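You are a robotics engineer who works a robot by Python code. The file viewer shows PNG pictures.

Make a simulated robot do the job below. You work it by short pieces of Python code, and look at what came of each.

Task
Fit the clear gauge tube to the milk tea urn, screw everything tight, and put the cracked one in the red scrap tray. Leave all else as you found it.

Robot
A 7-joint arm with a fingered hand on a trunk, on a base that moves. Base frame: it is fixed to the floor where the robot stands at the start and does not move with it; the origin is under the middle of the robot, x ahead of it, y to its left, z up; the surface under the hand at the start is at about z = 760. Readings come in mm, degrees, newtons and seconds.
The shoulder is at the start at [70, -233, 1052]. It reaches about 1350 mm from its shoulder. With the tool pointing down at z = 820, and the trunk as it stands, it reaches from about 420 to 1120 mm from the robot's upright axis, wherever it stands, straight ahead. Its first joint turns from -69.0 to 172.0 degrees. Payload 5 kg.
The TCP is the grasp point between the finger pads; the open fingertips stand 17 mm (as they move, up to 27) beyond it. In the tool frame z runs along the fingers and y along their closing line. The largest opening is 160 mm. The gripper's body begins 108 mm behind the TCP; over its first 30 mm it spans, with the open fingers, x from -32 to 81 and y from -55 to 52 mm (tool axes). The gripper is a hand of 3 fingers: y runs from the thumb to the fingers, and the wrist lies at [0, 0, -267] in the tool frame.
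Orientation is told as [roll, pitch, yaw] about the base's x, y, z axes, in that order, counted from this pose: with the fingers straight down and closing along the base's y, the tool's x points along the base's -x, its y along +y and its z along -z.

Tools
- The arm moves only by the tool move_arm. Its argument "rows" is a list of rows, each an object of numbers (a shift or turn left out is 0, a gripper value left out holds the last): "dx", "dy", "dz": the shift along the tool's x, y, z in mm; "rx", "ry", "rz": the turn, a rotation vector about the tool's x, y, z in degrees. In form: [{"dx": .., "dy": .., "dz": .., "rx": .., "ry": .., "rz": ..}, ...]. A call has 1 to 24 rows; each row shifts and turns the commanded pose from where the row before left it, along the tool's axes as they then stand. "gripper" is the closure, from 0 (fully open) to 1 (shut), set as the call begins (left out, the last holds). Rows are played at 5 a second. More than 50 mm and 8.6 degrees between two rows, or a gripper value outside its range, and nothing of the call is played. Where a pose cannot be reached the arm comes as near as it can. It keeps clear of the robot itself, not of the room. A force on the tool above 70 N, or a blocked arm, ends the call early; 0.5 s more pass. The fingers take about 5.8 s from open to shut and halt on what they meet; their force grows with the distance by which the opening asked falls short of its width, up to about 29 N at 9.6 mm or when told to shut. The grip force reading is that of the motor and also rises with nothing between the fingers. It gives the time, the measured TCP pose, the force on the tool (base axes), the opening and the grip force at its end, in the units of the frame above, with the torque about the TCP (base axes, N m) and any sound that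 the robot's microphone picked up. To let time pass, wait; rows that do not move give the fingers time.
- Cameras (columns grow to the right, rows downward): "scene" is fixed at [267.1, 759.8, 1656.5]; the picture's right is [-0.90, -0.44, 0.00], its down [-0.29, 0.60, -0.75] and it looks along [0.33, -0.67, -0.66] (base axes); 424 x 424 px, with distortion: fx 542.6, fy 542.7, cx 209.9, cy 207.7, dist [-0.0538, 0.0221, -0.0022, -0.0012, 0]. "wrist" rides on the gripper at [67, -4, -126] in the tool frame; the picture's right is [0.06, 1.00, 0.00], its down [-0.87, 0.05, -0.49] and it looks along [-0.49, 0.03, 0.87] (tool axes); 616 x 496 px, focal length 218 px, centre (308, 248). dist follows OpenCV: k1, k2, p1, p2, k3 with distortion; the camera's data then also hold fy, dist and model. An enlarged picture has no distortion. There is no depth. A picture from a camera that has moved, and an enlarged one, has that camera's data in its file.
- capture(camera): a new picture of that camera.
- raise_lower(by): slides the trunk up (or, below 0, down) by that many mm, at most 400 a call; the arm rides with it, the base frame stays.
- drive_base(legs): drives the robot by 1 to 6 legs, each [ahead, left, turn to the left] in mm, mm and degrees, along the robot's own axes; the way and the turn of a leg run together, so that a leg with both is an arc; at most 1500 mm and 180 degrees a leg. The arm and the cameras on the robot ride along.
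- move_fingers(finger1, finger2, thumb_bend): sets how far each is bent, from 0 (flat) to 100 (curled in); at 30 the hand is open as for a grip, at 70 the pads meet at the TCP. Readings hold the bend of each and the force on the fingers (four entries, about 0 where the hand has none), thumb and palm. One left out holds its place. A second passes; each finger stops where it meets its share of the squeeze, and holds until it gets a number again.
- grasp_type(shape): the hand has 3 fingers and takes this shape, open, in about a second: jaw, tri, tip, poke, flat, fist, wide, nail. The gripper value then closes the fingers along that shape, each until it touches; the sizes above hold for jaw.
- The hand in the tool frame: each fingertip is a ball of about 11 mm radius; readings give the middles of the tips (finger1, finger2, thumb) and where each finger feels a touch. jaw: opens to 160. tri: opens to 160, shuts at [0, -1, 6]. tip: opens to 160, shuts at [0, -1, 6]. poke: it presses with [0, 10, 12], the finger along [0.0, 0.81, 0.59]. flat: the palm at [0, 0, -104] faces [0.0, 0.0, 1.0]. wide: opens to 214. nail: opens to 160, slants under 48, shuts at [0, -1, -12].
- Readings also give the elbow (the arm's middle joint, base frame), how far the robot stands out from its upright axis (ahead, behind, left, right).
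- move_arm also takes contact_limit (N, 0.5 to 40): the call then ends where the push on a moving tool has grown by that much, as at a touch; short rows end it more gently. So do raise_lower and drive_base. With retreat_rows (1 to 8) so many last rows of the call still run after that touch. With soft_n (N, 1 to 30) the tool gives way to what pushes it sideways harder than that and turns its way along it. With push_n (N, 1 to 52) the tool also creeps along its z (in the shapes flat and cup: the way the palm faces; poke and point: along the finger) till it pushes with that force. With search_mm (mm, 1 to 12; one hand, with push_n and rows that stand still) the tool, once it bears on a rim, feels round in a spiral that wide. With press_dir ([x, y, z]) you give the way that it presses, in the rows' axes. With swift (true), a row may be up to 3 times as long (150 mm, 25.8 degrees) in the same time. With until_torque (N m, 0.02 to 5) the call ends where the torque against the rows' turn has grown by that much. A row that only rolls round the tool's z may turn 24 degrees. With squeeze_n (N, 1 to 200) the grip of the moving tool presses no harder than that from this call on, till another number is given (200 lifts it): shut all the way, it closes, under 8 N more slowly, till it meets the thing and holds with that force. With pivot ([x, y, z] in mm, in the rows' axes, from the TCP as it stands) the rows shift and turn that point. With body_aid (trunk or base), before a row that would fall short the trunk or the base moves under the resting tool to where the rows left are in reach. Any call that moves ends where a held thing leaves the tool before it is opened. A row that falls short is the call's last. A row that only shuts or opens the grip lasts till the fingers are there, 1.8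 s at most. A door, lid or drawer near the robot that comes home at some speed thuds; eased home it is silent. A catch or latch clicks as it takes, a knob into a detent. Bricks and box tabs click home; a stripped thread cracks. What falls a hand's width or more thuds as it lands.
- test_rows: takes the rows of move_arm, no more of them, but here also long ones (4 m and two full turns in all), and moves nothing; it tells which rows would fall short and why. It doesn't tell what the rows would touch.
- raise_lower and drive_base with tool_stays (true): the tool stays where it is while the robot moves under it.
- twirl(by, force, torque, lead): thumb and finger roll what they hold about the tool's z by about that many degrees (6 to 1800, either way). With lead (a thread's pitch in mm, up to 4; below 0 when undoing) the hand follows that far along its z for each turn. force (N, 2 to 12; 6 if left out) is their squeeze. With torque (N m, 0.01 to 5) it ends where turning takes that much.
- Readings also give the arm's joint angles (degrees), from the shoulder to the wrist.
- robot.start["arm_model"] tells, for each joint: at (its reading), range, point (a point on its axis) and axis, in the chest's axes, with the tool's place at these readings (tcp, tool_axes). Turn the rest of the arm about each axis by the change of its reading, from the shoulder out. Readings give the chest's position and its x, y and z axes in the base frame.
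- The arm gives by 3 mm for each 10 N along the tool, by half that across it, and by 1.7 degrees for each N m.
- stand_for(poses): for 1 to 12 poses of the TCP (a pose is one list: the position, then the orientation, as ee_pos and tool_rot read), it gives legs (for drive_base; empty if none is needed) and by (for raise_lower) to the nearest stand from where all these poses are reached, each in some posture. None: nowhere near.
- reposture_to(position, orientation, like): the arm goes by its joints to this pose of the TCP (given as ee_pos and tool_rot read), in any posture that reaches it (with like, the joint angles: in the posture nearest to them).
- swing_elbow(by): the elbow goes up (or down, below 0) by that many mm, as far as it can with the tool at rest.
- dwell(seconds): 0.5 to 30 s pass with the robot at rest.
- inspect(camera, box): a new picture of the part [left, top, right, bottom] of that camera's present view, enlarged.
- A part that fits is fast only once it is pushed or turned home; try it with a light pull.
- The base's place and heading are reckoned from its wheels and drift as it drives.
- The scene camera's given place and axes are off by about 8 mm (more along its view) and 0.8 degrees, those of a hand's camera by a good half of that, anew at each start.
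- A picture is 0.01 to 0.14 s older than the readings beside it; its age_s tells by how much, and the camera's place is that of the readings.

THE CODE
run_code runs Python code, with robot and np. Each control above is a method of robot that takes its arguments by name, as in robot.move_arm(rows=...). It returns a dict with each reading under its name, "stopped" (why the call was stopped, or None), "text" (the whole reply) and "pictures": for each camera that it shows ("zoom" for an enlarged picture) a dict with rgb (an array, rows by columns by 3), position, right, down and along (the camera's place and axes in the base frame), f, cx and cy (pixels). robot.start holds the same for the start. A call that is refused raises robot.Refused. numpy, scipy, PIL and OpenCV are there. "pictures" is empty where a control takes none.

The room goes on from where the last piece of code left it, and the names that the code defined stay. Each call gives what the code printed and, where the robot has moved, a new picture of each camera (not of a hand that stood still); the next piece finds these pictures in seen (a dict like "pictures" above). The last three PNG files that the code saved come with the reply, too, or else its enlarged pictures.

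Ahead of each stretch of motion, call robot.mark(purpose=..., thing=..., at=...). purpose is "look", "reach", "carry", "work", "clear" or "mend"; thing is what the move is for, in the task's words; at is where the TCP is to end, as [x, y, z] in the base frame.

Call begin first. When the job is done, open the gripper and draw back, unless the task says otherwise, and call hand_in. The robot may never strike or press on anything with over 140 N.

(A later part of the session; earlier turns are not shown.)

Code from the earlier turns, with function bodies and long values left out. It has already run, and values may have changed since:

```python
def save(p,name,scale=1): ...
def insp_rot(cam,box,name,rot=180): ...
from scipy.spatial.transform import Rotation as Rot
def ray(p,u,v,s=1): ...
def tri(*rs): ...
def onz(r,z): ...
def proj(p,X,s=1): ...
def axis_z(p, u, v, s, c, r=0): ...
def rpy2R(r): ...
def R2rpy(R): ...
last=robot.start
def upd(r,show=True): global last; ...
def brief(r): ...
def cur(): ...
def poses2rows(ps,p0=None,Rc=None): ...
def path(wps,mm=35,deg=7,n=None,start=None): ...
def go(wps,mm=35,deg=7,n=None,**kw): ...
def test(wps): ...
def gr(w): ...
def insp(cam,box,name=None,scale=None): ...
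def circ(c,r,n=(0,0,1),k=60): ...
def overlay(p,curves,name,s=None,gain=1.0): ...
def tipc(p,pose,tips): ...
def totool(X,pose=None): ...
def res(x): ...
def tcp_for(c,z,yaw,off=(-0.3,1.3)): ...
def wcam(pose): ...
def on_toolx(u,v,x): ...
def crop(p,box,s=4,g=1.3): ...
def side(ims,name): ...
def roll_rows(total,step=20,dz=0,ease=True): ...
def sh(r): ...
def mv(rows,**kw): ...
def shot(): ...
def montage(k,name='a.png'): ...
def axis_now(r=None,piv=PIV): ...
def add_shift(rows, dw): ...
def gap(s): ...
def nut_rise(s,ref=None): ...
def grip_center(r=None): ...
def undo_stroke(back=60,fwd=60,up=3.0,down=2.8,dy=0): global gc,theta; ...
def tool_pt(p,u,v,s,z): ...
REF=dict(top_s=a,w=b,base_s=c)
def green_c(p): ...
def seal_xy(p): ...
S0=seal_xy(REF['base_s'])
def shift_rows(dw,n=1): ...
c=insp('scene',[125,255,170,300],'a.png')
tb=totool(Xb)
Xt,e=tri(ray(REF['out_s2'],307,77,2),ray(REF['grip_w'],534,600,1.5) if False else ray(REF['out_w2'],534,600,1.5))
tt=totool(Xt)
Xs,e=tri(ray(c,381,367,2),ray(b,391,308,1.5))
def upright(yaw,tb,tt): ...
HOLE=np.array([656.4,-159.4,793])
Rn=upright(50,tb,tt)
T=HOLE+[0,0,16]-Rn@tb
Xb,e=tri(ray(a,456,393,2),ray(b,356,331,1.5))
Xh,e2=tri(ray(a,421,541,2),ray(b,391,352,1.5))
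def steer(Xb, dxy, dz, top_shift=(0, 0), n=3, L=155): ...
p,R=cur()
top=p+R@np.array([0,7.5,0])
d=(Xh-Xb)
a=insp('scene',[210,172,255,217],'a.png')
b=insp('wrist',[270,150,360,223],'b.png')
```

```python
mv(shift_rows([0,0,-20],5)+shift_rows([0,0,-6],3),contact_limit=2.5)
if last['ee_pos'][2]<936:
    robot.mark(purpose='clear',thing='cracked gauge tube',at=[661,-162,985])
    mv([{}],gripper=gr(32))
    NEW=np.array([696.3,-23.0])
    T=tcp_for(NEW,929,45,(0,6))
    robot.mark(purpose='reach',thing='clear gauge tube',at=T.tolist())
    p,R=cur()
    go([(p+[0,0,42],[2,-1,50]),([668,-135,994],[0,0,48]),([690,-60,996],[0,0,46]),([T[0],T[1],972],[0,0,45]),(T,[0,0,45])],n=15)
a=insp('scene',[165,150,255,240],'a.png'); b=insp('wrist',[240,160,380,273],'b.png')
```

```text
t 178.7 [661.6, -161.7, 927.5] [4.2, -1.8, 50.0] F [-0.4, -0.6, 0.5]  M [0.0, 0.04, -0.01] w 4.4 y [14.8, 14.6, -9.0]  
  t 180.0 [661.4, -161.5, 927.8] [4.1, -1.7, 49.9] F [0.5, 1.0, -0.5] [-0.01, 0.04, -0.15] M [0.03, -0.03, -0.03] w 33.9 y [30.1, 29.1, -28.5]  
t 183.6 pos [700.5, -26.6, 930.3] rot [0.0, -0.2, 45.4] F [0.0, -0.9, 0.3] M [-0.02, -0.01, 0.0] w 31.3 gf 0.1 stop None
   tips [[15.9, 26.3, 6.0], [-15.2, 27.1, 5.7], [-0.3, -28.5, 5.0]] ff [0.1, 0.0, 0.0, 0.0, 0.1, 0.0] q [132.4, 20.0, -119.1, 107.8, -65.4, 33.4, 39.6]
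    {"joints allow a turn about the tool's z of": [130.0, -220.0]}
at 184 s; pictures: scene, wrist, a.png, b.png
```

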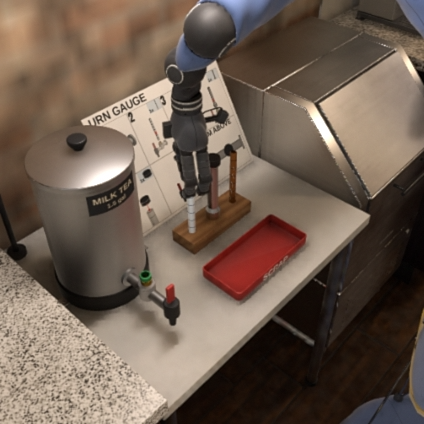

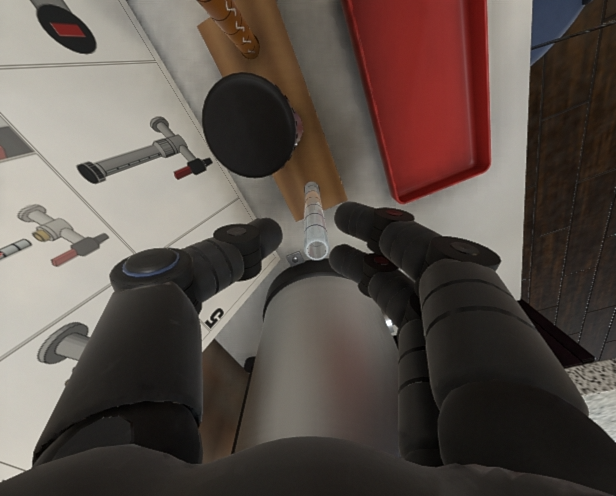

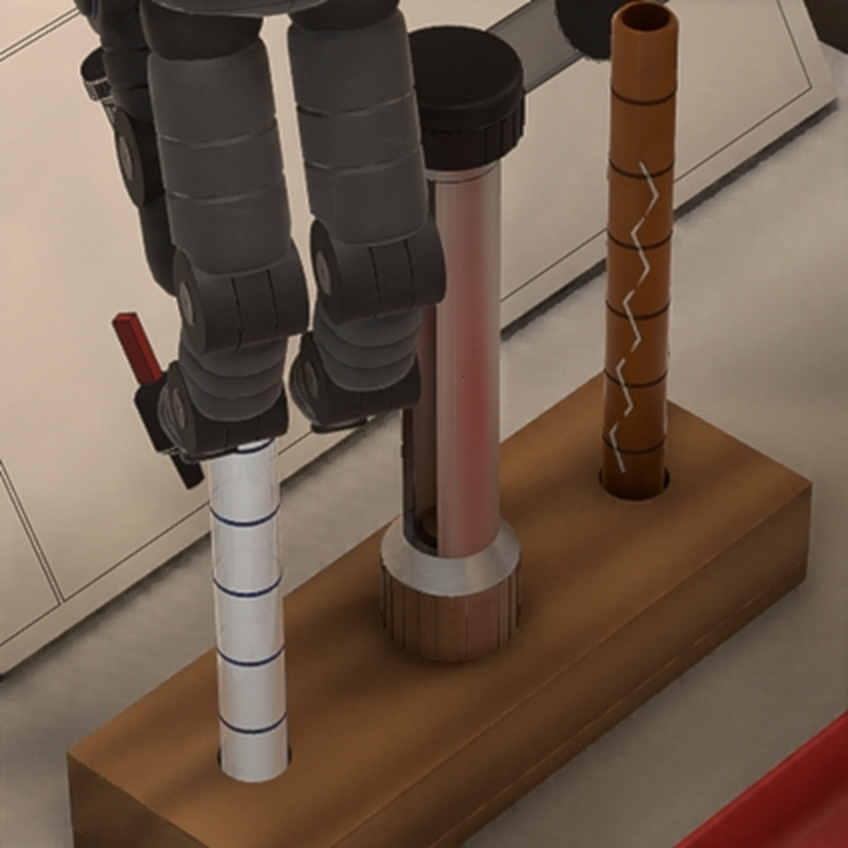

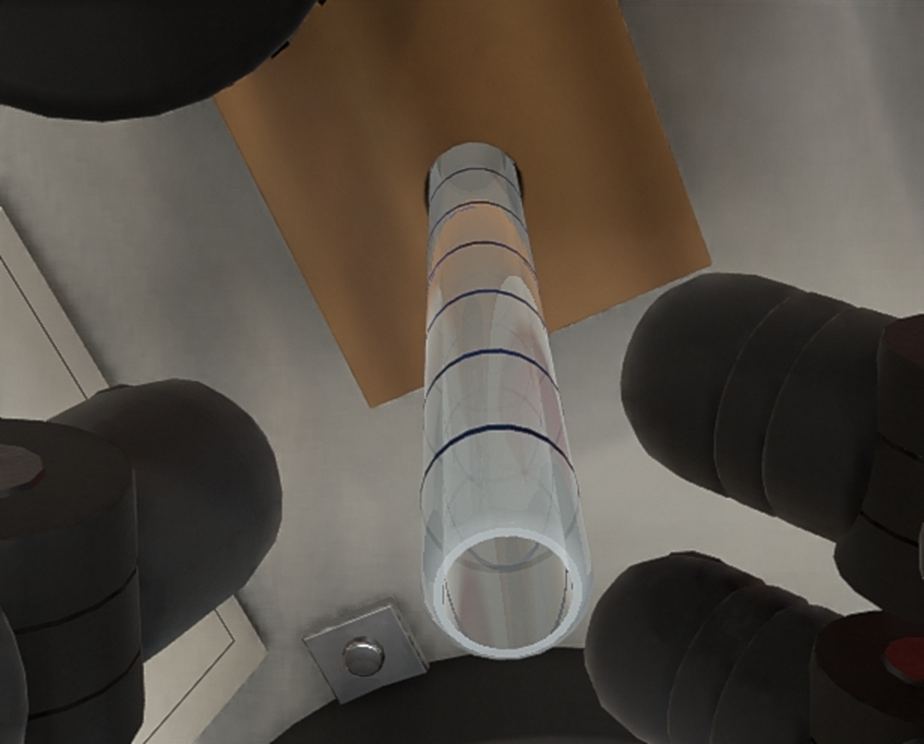

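```python
mv([{'dy':-0.8},{'dy':-0.8}]+[{}]*5,gripper=1,squeeze_n=9)
g=insp('wrist',[240,160,380,273],'c.png')
if last['gripper_width']>2.5:
    tb=np.array([0.5,1.5,159]); tt=np.array([0,7.5,-11])
    Rn=upright(-14,tb,tt); SEAL=np.array([681.3,195.3,872]); T=SEAL+[0,0,20]-Rn@tb
    robot.mark(purpose='carry',thing='clear gauge tube',at=(T-[0,0,47]).tolist())
    p,R=cur()
    rows=shift_rows([0,0,4])+shift_rows([0,0,8])+shift_rows([0,0,22],2)
    rows+=poses2rows(path([(p+[-4,6,70],[0,0,42]),([668,60,1045],[0,0,15]),([668,145,1062],upright(-7,tb,tt)),(T,Rn)],n=18,start=(p+[0,0,34],R)),p+[0,0,34],R)
    mv(rows)
    a=insp('scene',[125,255,170,300],'a.png'); b=insp('wrist',[270,150,360,223],'b.png')
```

```text
t 186.4 [702.3, -28.0, 928.8] [0.1, -0.3, 45.4] F [-0.3, 0.2, -0.7] [-0.27, -0.11, 0.0] M [0.01, 0.0, 0.0] w 2.3 y [12.0, 13.3, -12.1]
at 186 s; pictures: scene, wrist, c.png
```

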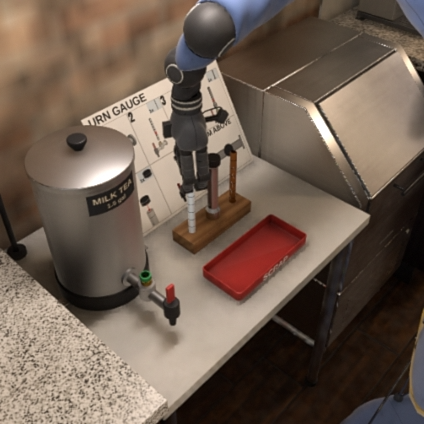

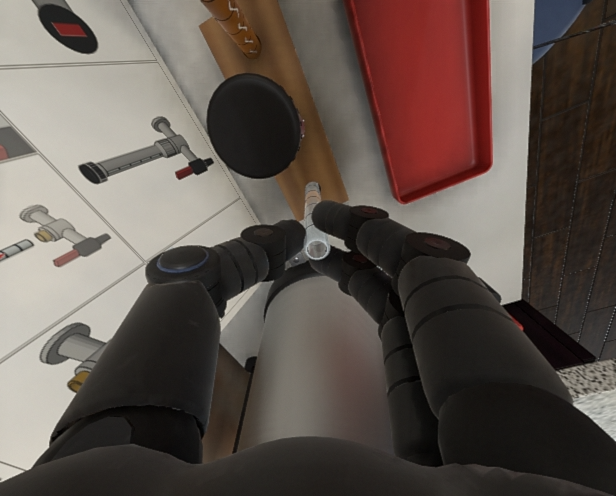

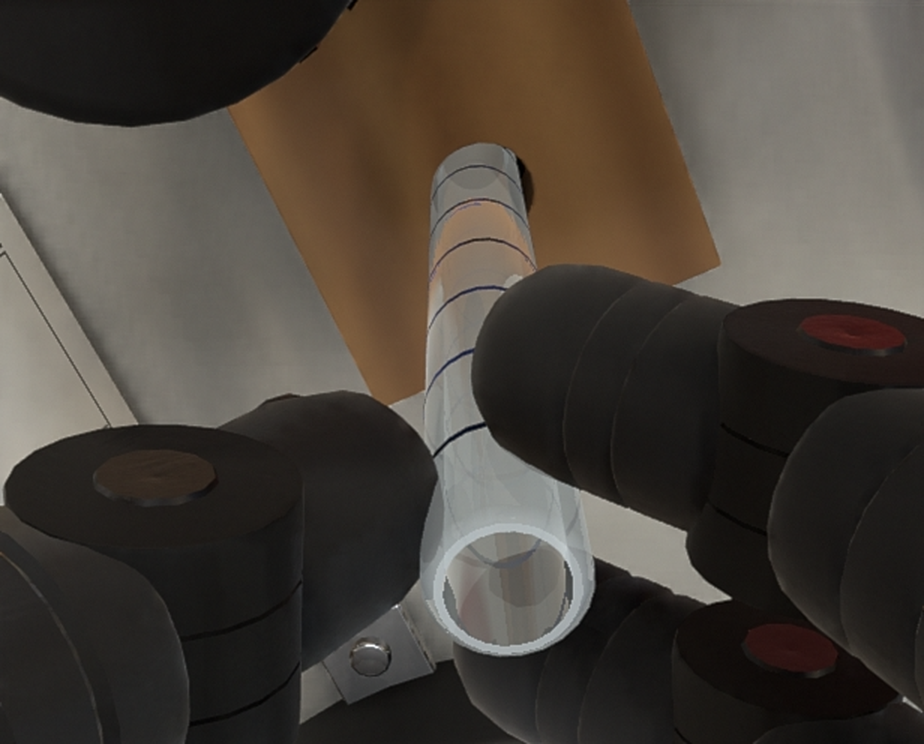

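```python
brief(last)
ff=last['finger forces']
if min(ff[0],ff[1],ff[4])>0.8:
    tb=np.array([0.5,3,159]); tt=np.array([0,5.5,-11])
    Rn=upright(-14,tb,tt); SEAL=np.array([681.3,195.3,872]); T=SEAL+[0,0,20]-Rn@tb
    robot.mark(purpose='carry',thing='clear gauge tube',at=(T-[0,0,47]).tolist())
    p,R=cur()
    rows=shift_rows([0,0,4])+shift_rows([0,0,8])+shift_rows([0,0,22],2)
    rows+=poses2rows(path([(p+[-4,6,70],[0,0,42]),([668,60,1045],[0,0,15]),([668,145,1062],upright(-7,tb,tt)),(T,Rn)],n=18,start=(p+[0,0,34],R)),p+[0,0,34],R)
    mv(rows); brief(last)
    a=insp('scene',[125,255,170,300],'a.png'); b=insp('wrist',[270,150,360,223],'b.png'); g=insp('wrist',[240,160,380,273],'c.png')
```

```text
t 186.4 pos [702.3, -28.0, 928.8] rot [0.1, -0.3, 45.4] F [-0.3, 0.2, -0.7] M [0.01, 0.0, 0.0] w 2.3 gf 6.0 stop None
   tips [[15.2, 12.0, 6.0], [-15.5, 13.3, 6.2], [0.1, -12.1, 5.2]] ff [4.2, 3.2, 0.1, 0.0, 5.6, 0.0] q [132.4, 20.1, -119.2, 107.7, -65.4, 33.4, 39.4]
    {'mean force': [-0.27, -0.11, 0.0], 'touch': [[8.2, 7.1, 6.1], [-7.5, 10.0, 5.9], [-0.7, -2.4, 5.3]], "joints allow a turn about the tool's z of": [130.0, -220.0]}
  t 191.2 [679.2, 188.9, 1050.1] [0.7, -0.1, -14.2] F [0.6, -0.1, -0.4]  M [-0.05, 0.02, 0.04] w 2.7 y [12.0, 13.3, -12.1]  
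t 191.2 pos [679.2, 188.9, 1050.1] rot [0.7, -0.1, -14.2] F [0.6, -0.1, -0.4] M [-0.05, 0.02, 0.04] w 2.7 gf 6.7 stop None
   tips [[15.2, 12.0, 6.0], [-15.5, 13.3, 6.2], [0.1, -12.1, 5.2]] ff [4.4, 3.1, 0.1, 0.0, 5.6, 0.0] q [136.4, 1.1, -110.1, 89.8, -70.4, 46.1, 102.9]
    {'touch': [[8.2, 9.1, 5.9], [-6.5, 10.7, 5.8], [-0.2, -1.2, 5.4]], "joints allow a turn about the tool's z of": [70.0, -310.0]}
at 191 s; pictures: scene, wrist, a.png, b.png, c.png
```

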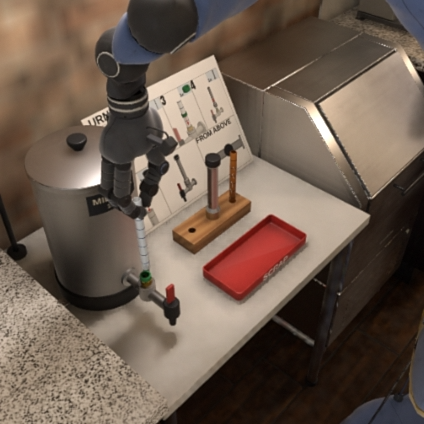

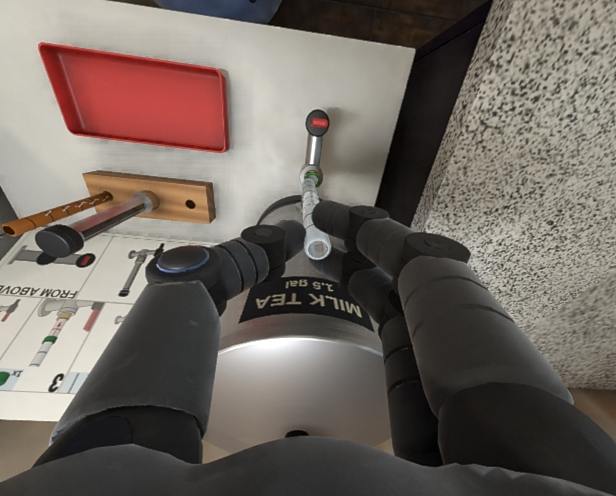

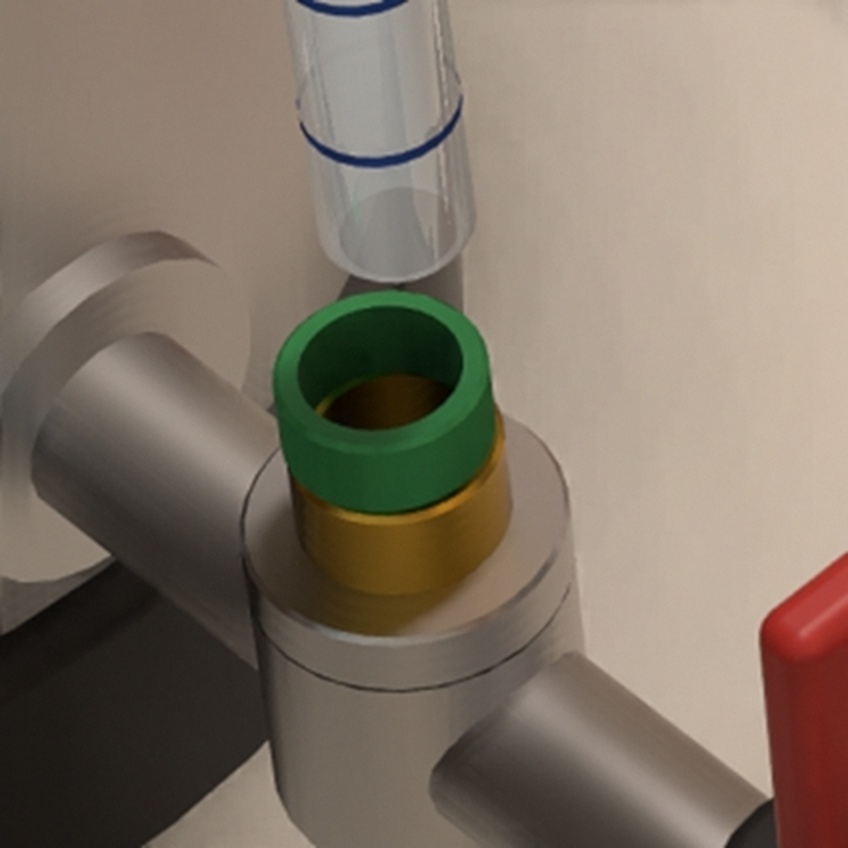

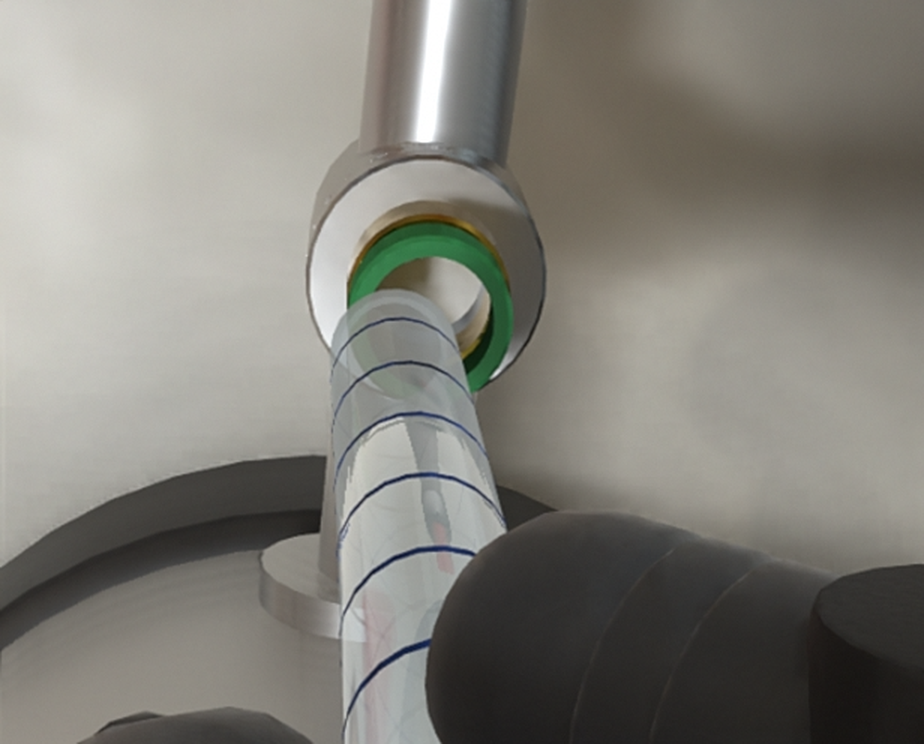

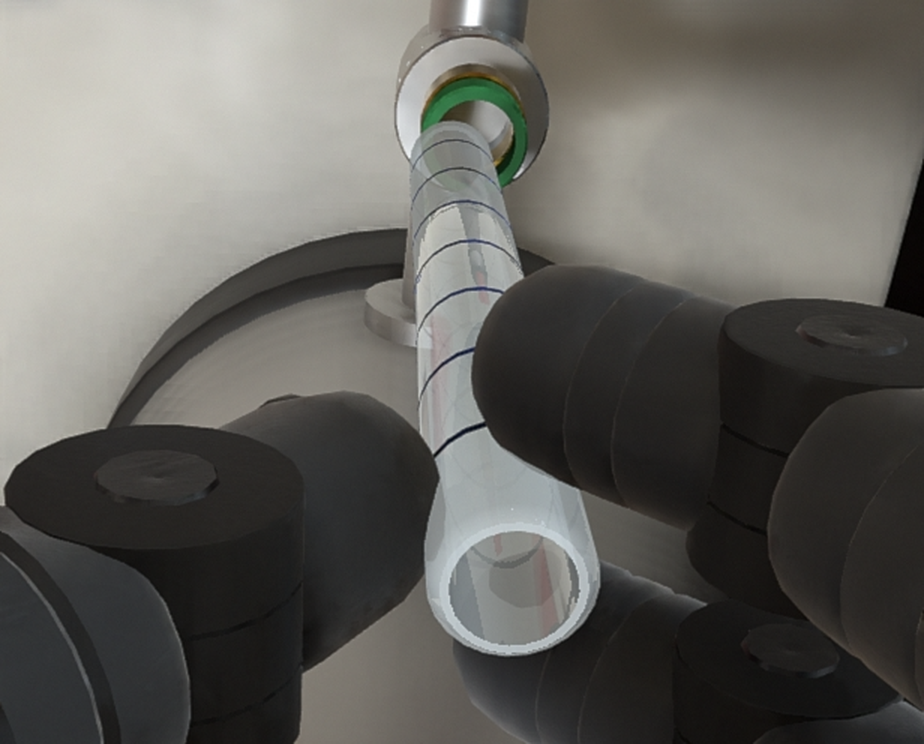

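```python
Xb,e=tri(ray(a,397,224,2),ray(b,394,355,1.5)); Xh,e2=tri(ray(a,381,367,2),ray(b,430,324,1.5)); print(Xb,e,Xh,e2,totool(Xb))
p,R=cur(); top=p+R@np.array([0,5.5,0]); print('grip',top)
d=Xh-Xb
mv(steer(Xb,d[:2]+[-0.3,-0.1],d[2]+5,top_shift=(np.array([680.3,197.5])-top[:2]),n=4)+[{}])
a=insp('scene',[125,255,170,300],'a.png'); b=insp('wrist',[270,150,360,223],'b.png')
```

```text
[679.4 192.1 891.6] [0.039975789810213894, 0.03997578980992667] [680.1 196.9 874.6] [0.20650358060729412, 0.20650358060708376] [  0.9   1.2 158.5]
grip [ 680.5  194.2 1050.2]
  t 192.3 [678.6, 193.9, 1039.2] [1.5, 0.0, -14.2] F [0.5, -0.3, -0.1]  M [0.0, 0.02, -0.02] w 2.7 y [12.0, 13.3, -12.1]
at 192 s; pictures: scene, wrist, a.png, b.png
```

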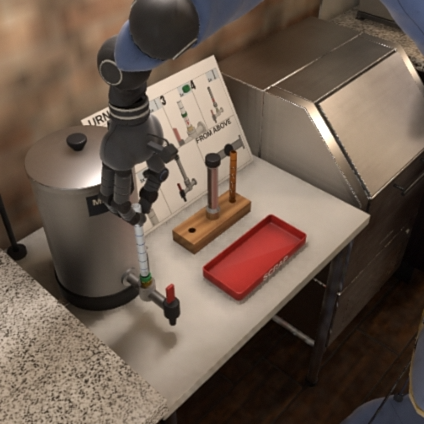

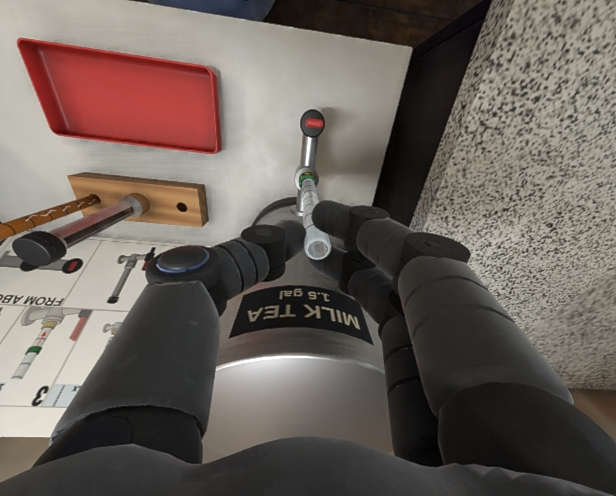

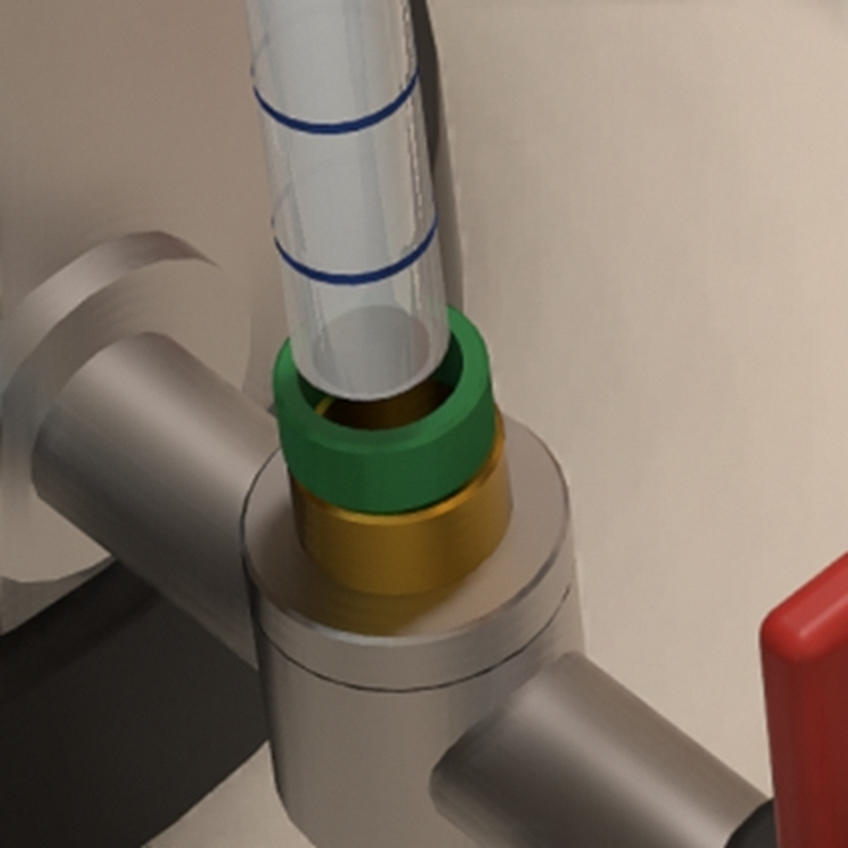

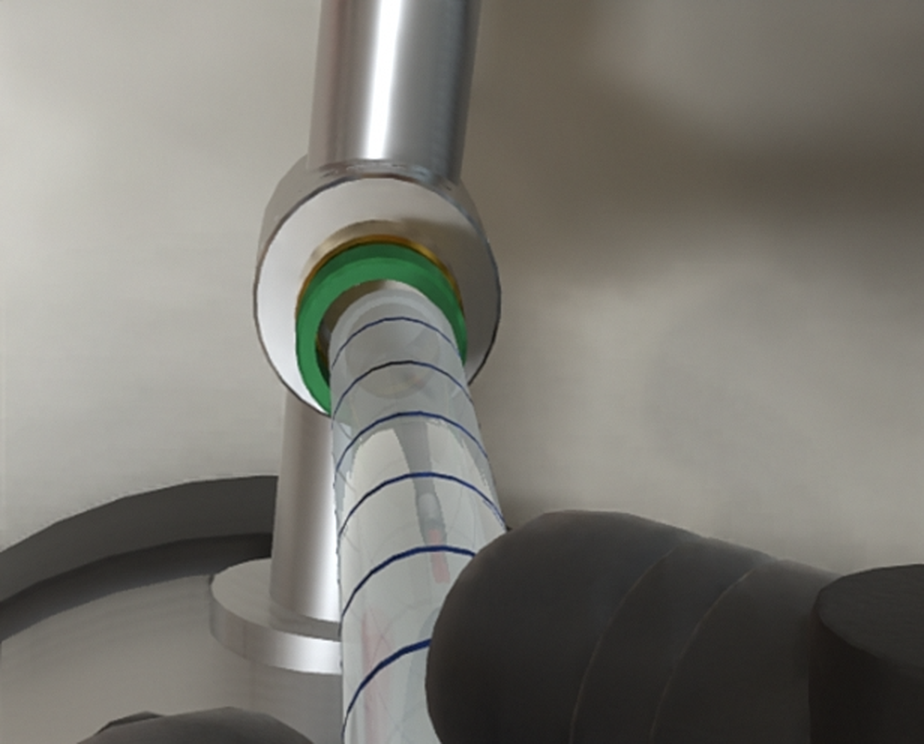

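```python
Xb,e=tri(ray(a,371,343,2),ray(b,393,355,1.5)); Xh,e2=tri(ray(a,381,367,2),ray(b,381,349,1.5)); d=Xh-Xb; print(d)
robot.mark(purpose='work',thing='clear gauge tube',at=[679,193,1004])
mv(shift_rows([d[0]*0.9,d[1]*0.9,-2],2)+shift_rows([0,0,-8],4),contact_limit=2)
a=insp('scene',[125,255,170,300],'a.png'); b=insp('wrist',[270,150,360,223],'b.png'); print(seal_xy(a)-S0)
```

```text
[ 0.2 -1.5 -5.2]
  t 193.8 [680.7, 191.8, 1029.1] [1.5, 0.1, -14.2] F [-0.5, 0.1, -0.7]  M [-0.01, 0.02, 0.01] w 2.7 y [12.0, 13.3, -12.1]  
[0.7 0. ]
at 194 s; pictures: scene, wrist, a.png, b.png
```

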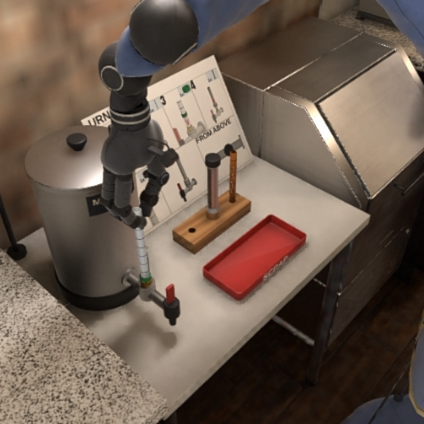

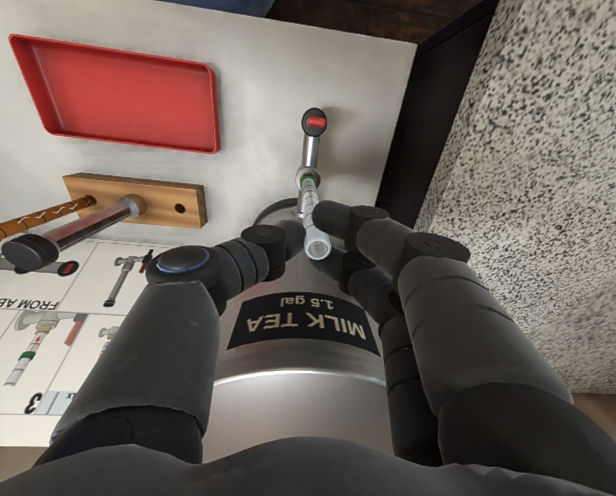

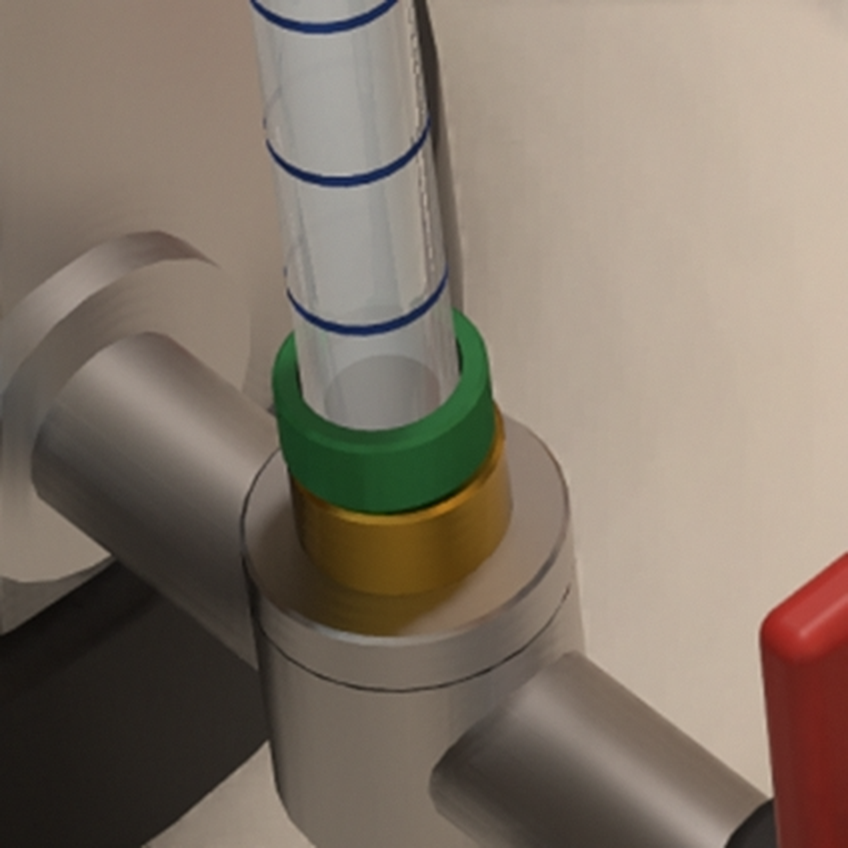

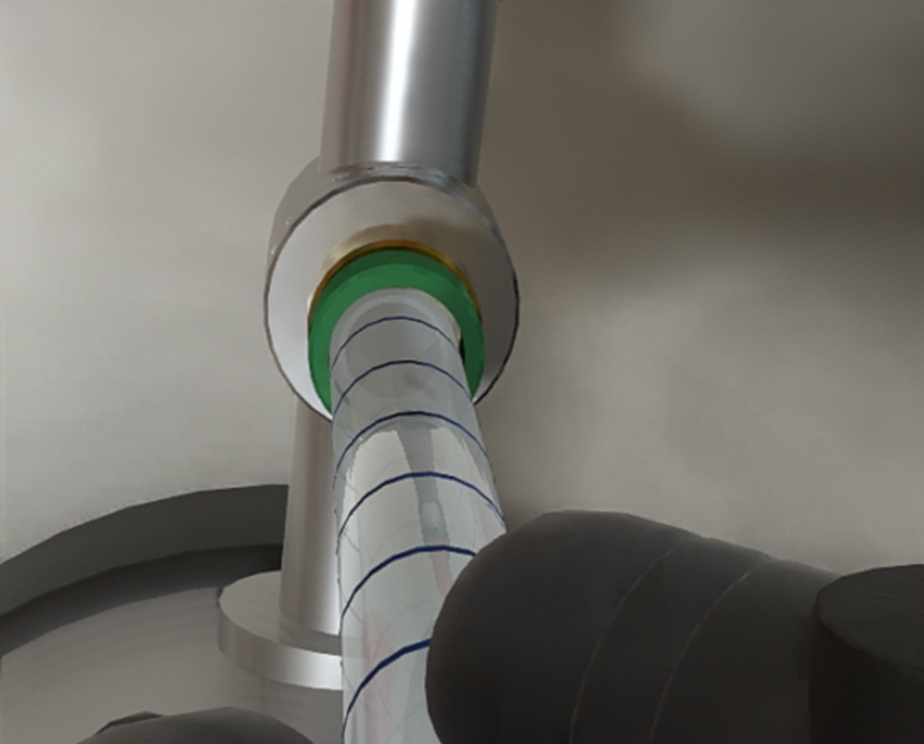

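```python
mv(shift_rows([-0.7,0.2,-4],2)+shift_rows([0,0,-18],7)+shift_rows([0,0,-8],5),contact_limit=2.5)
a=insp('scene',[125,255,170,300],'b.png'); b=insp('wrist',[240,160,380,273],'c.png')
side([crop(REF['base_s'],(100,0,310,350),2),crop(a,(100,0,310,350),2)],'a.png')
```

```text
t 196.9 [678.5, 190.4, 1004.6] [1.5, 0.1, -14.2] F [0.0, -0.2, 0.4]  M [0.01, 0.03, -0.01] w 2.9 y [12.0, 11.9, -10.8] stopped in row 13: the force on the tool changed by as much as was asked; the commanded pose now lies on the row's line, as far along as the tool got 
     ["stopped in row 13: the force on the tool changed by as much as was asked; the commanded pose now lies on the row's line, as far along as the tool got"]
at 197 s; pictures: scene, wrist, b.png, c.png, a.png
```

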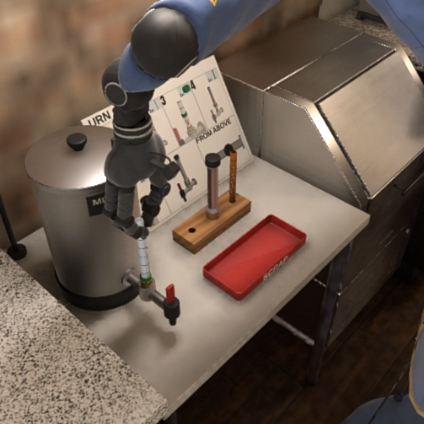

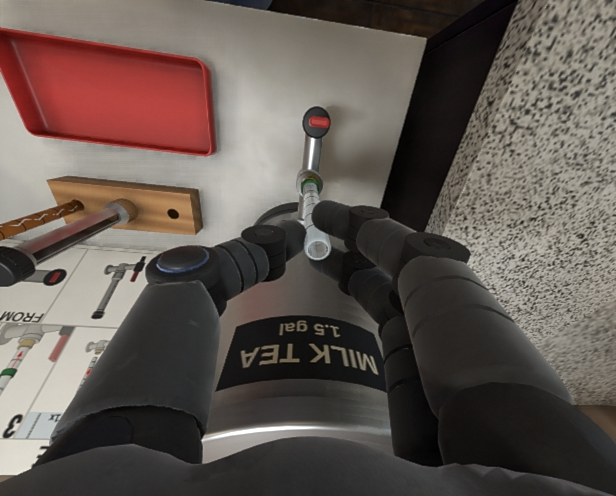

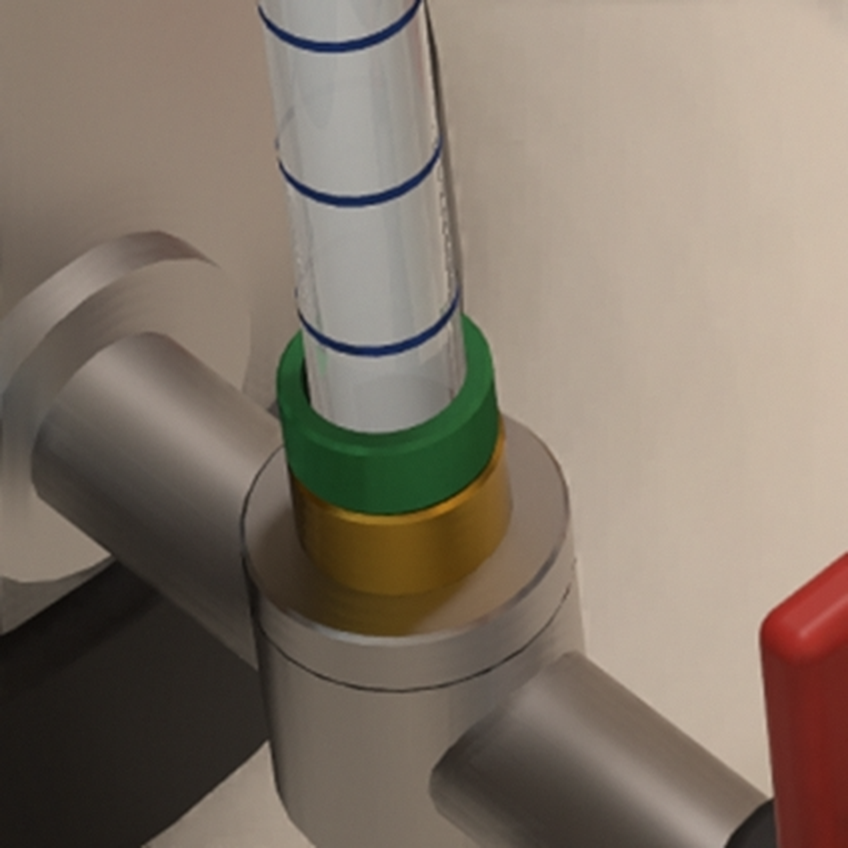

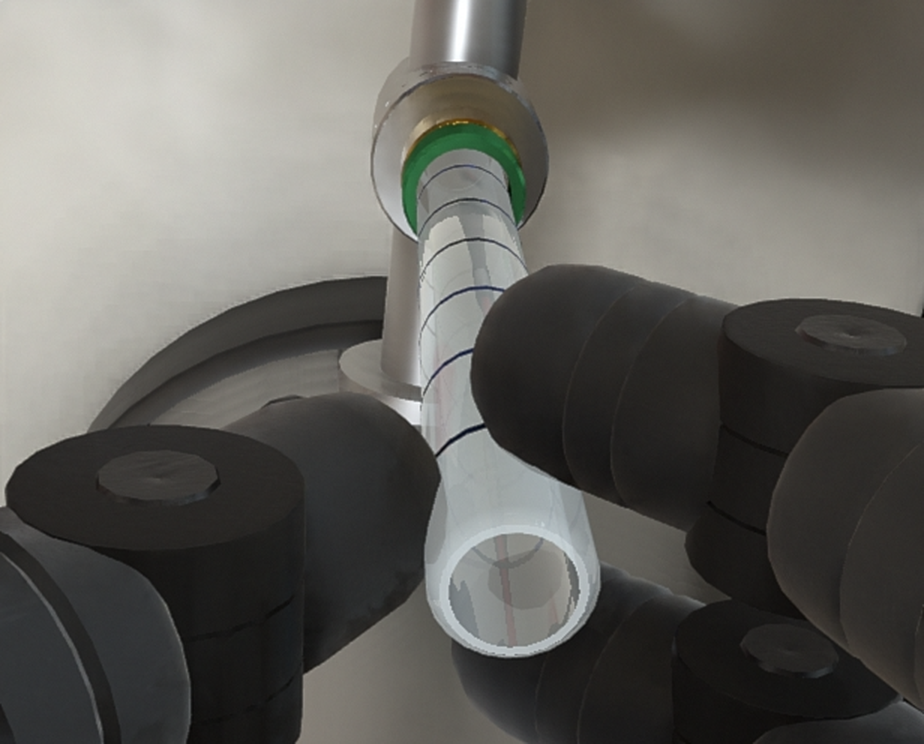

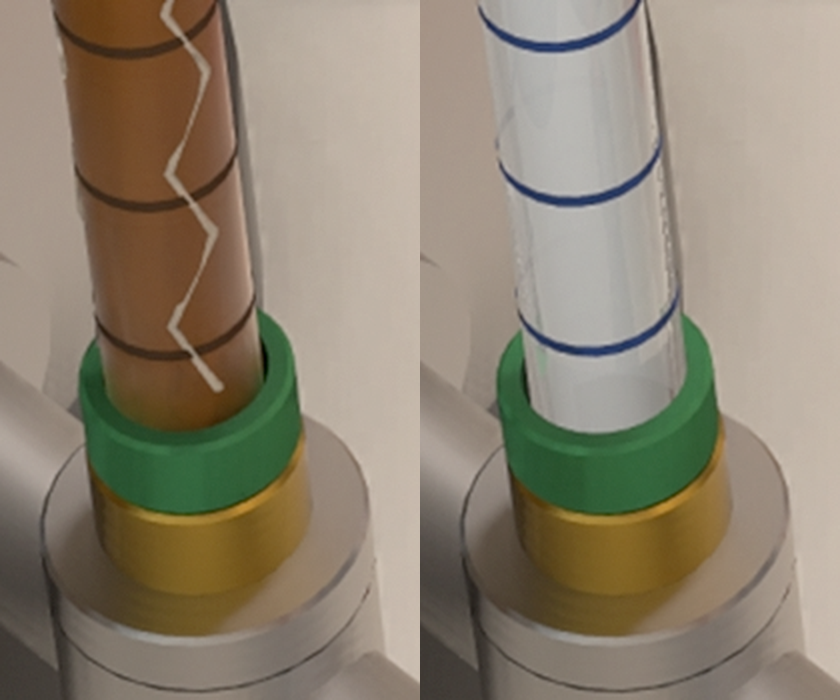

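```python
robot.mark(purpose='clear',thing='clear gauge tube',at=[679,191,1045])
mv([{}],gripper=gr(30))
PEGC=np.array([676.2,-90.6])
T=tcp_for(PEGC,962,80,(0,1.6))
robot.mark(purpose='reach',thing='gauge guard',at=T.tolist())
p,R=cur()
go([(p+[-1,0,40],[0,0,-14]),([664,110,1054],[0,0,2]),([668,-20,1035],[0,0,48]),([T[0],T[1],996],[0,0,76]),(T,[0,0,80])],n=21,gripper=gr(48))
a=insp('scene',[180,135,250,205],'a.png'); b=insp('wrist',[230,170,390,299],'b.png'); c=insp('scene',[95,205,195,305],'c.png')
```

```text
t 198.1 [680.3, 190.9, 1004.1] [1.5, 0.0, -14.2] F [0.2, -0.5, -0.3] [-0.11, -0.1, 0.36] M [0.01, 0.01, -0.02] w 33.0 y [25.9, 26.0, -27.0]  
t 202.9 pos [676.3, -91.7, 962.3] rot [0.0, 0.0, 80.1] F [-1.1, 0.3, 0.2] M [0.0, 0.0, 0.0] w 46.8 gf 0.1 stop None
   tips [[14.3, 35.0, 5.9], [-14.5, 34.6, 6.7], [-0.1, -36.4, 4.8]] ff [0.1, 0.0, 0.0, 0.1, 0.0, 0.0] q [141.7, 23.3, -127.6, 112.7, -59.7, 37.6, 3.6]
    {"joints allow a turn about the tool's z of": [170.0, -180.0]}
at 203 s; pictures: scene, wrist, a.png, b.png, c.png
```

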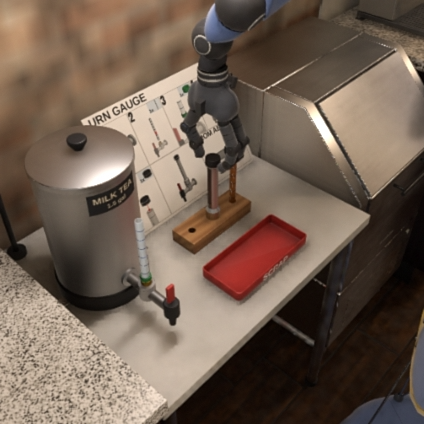

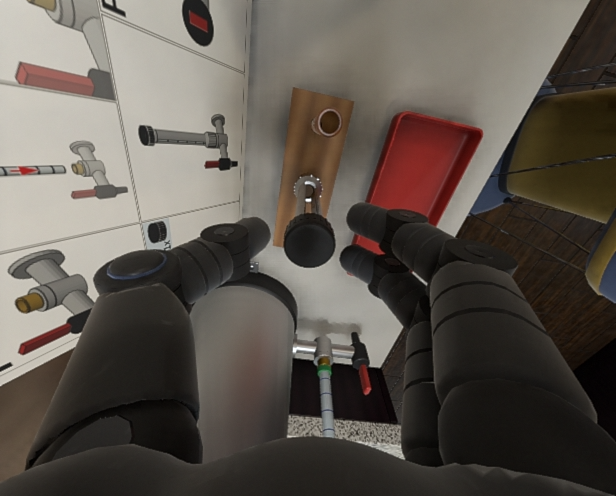

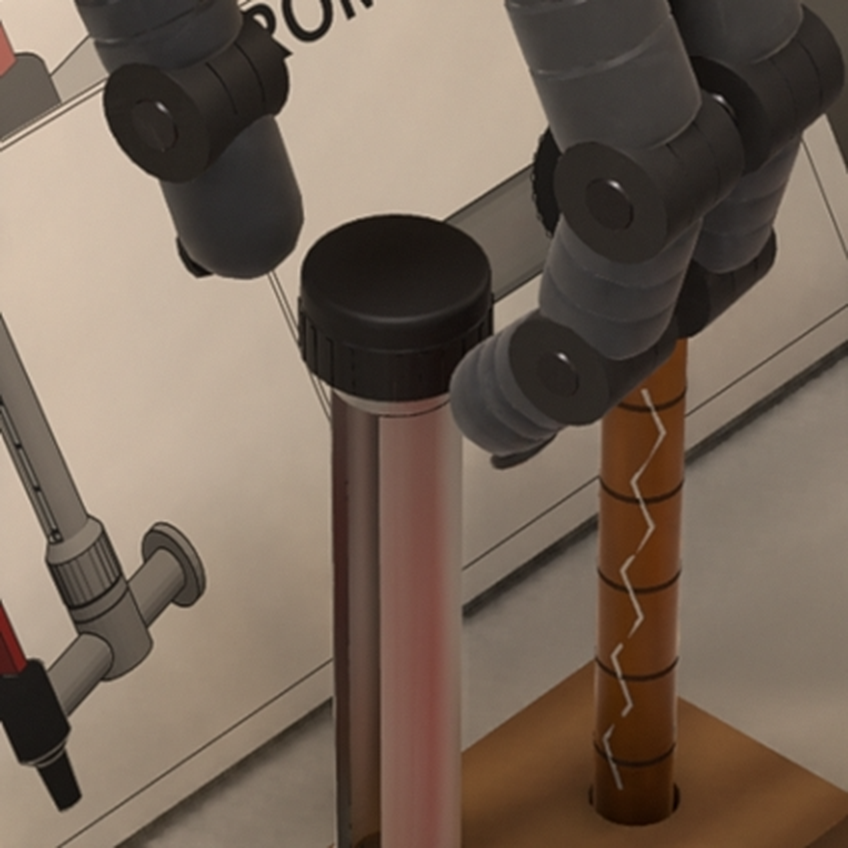

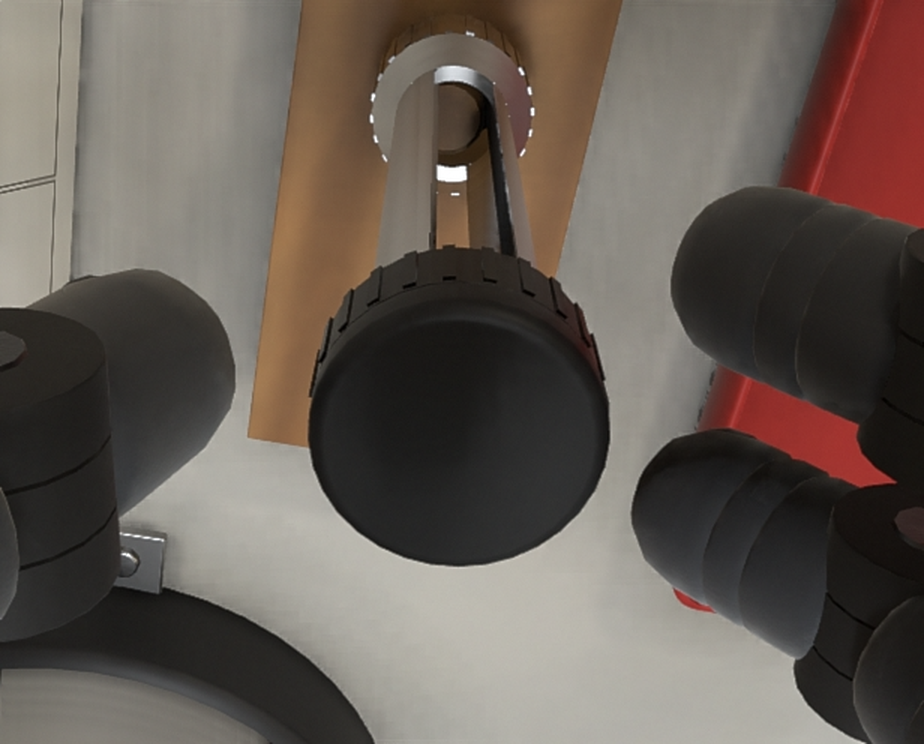

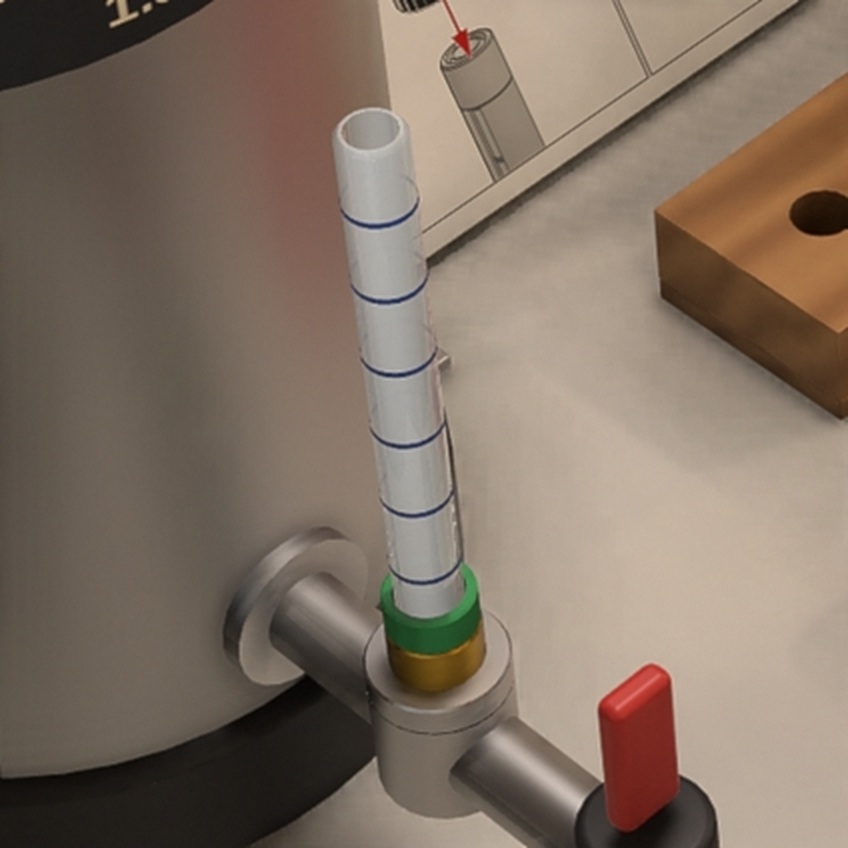

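```python
mv([{'dx':-0.9,'dy':-0.6},{'dx':-0.8,'dy':-0.5}]+[{}]*5,gripper=1,squeeze_n=20); brief(last)
g=insp('wrist',[230,170,390,299],'c.png')
ff=last['finger forces']
if min(ff[0],ff[1],ff[4])>3:
    T=tcp_for([680.2,197.5],1205,17,(0,1.6))
    robot.mark(purpose='carry',thing='gauge guard',at=[T[0],T[1],1025])
    p,R=cur()
    rows=shift_rows([0,0,5])+shift_rows([0,0,10])+shift_rows([0,0,26],2)
    rows+=poses2rows(path([(p+[-2,12,85],[0,0,74]),([668,25,1140],[0,0,48]),([672,135,1208],[0,0,26]),(T,[0,0,17])],n=19,start=(p+[0,0,41],R)),p+[0,0,41],R)
    mv(rows+[{}])
    a=insp('scene',[112,185,162,235],'a.png'); b=insp('wrist',[260,150,360,231],'b.png')
```

```text
t 204.8 [679.7, -91.7, 961.8] [0.0, 0.0, 80.1] F [-0.3, -0.9, -0.9] [0.03, 0.08, 0.12] M [0.0, -0.02, 0.03] w 22.9 y [22.2, 24.2, -22.4]  
t 204.8 pos [679.7, -91.7, 961.8] rot [0.0, 0.0, 80.1] F [-0.3, -0.9, -0.9] M [0.0, -0.02, 0.03] w 22.9 gf 19.1 stop None
   tips [[15.2, 22.2, 5.8], [-15.3, 24.2, 7.4], [-0.4, -22.4, 5.2]] ff [6.6, 10.5, 0.0, 0.0, 16.7, 0.0] q [141.5, 23.1, -127.6, 112.4, -59.8, 37.7, 3.5]
    {'mean force': [0.03, 0.08, 0.12], 'touch': [[9.2, 16.8, 5.1], [-11.0, 17.6, 4.8], [-0.8, -12.7, 4.0]], "joints allow a turn about the tool's z of": [170.0, -180.0]}
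  t 210.0 [678.9, 198.0, 1204.7] [-0.1, 0.0, 16.9] F [0.0, 0.3, -1.0]  M [0.0, 0.01, 0.02] w 23.2 y [22.2, 24.2, -22.4]
at 210 s; pictures: scene, wrist, c.png, a.png, b.png
```

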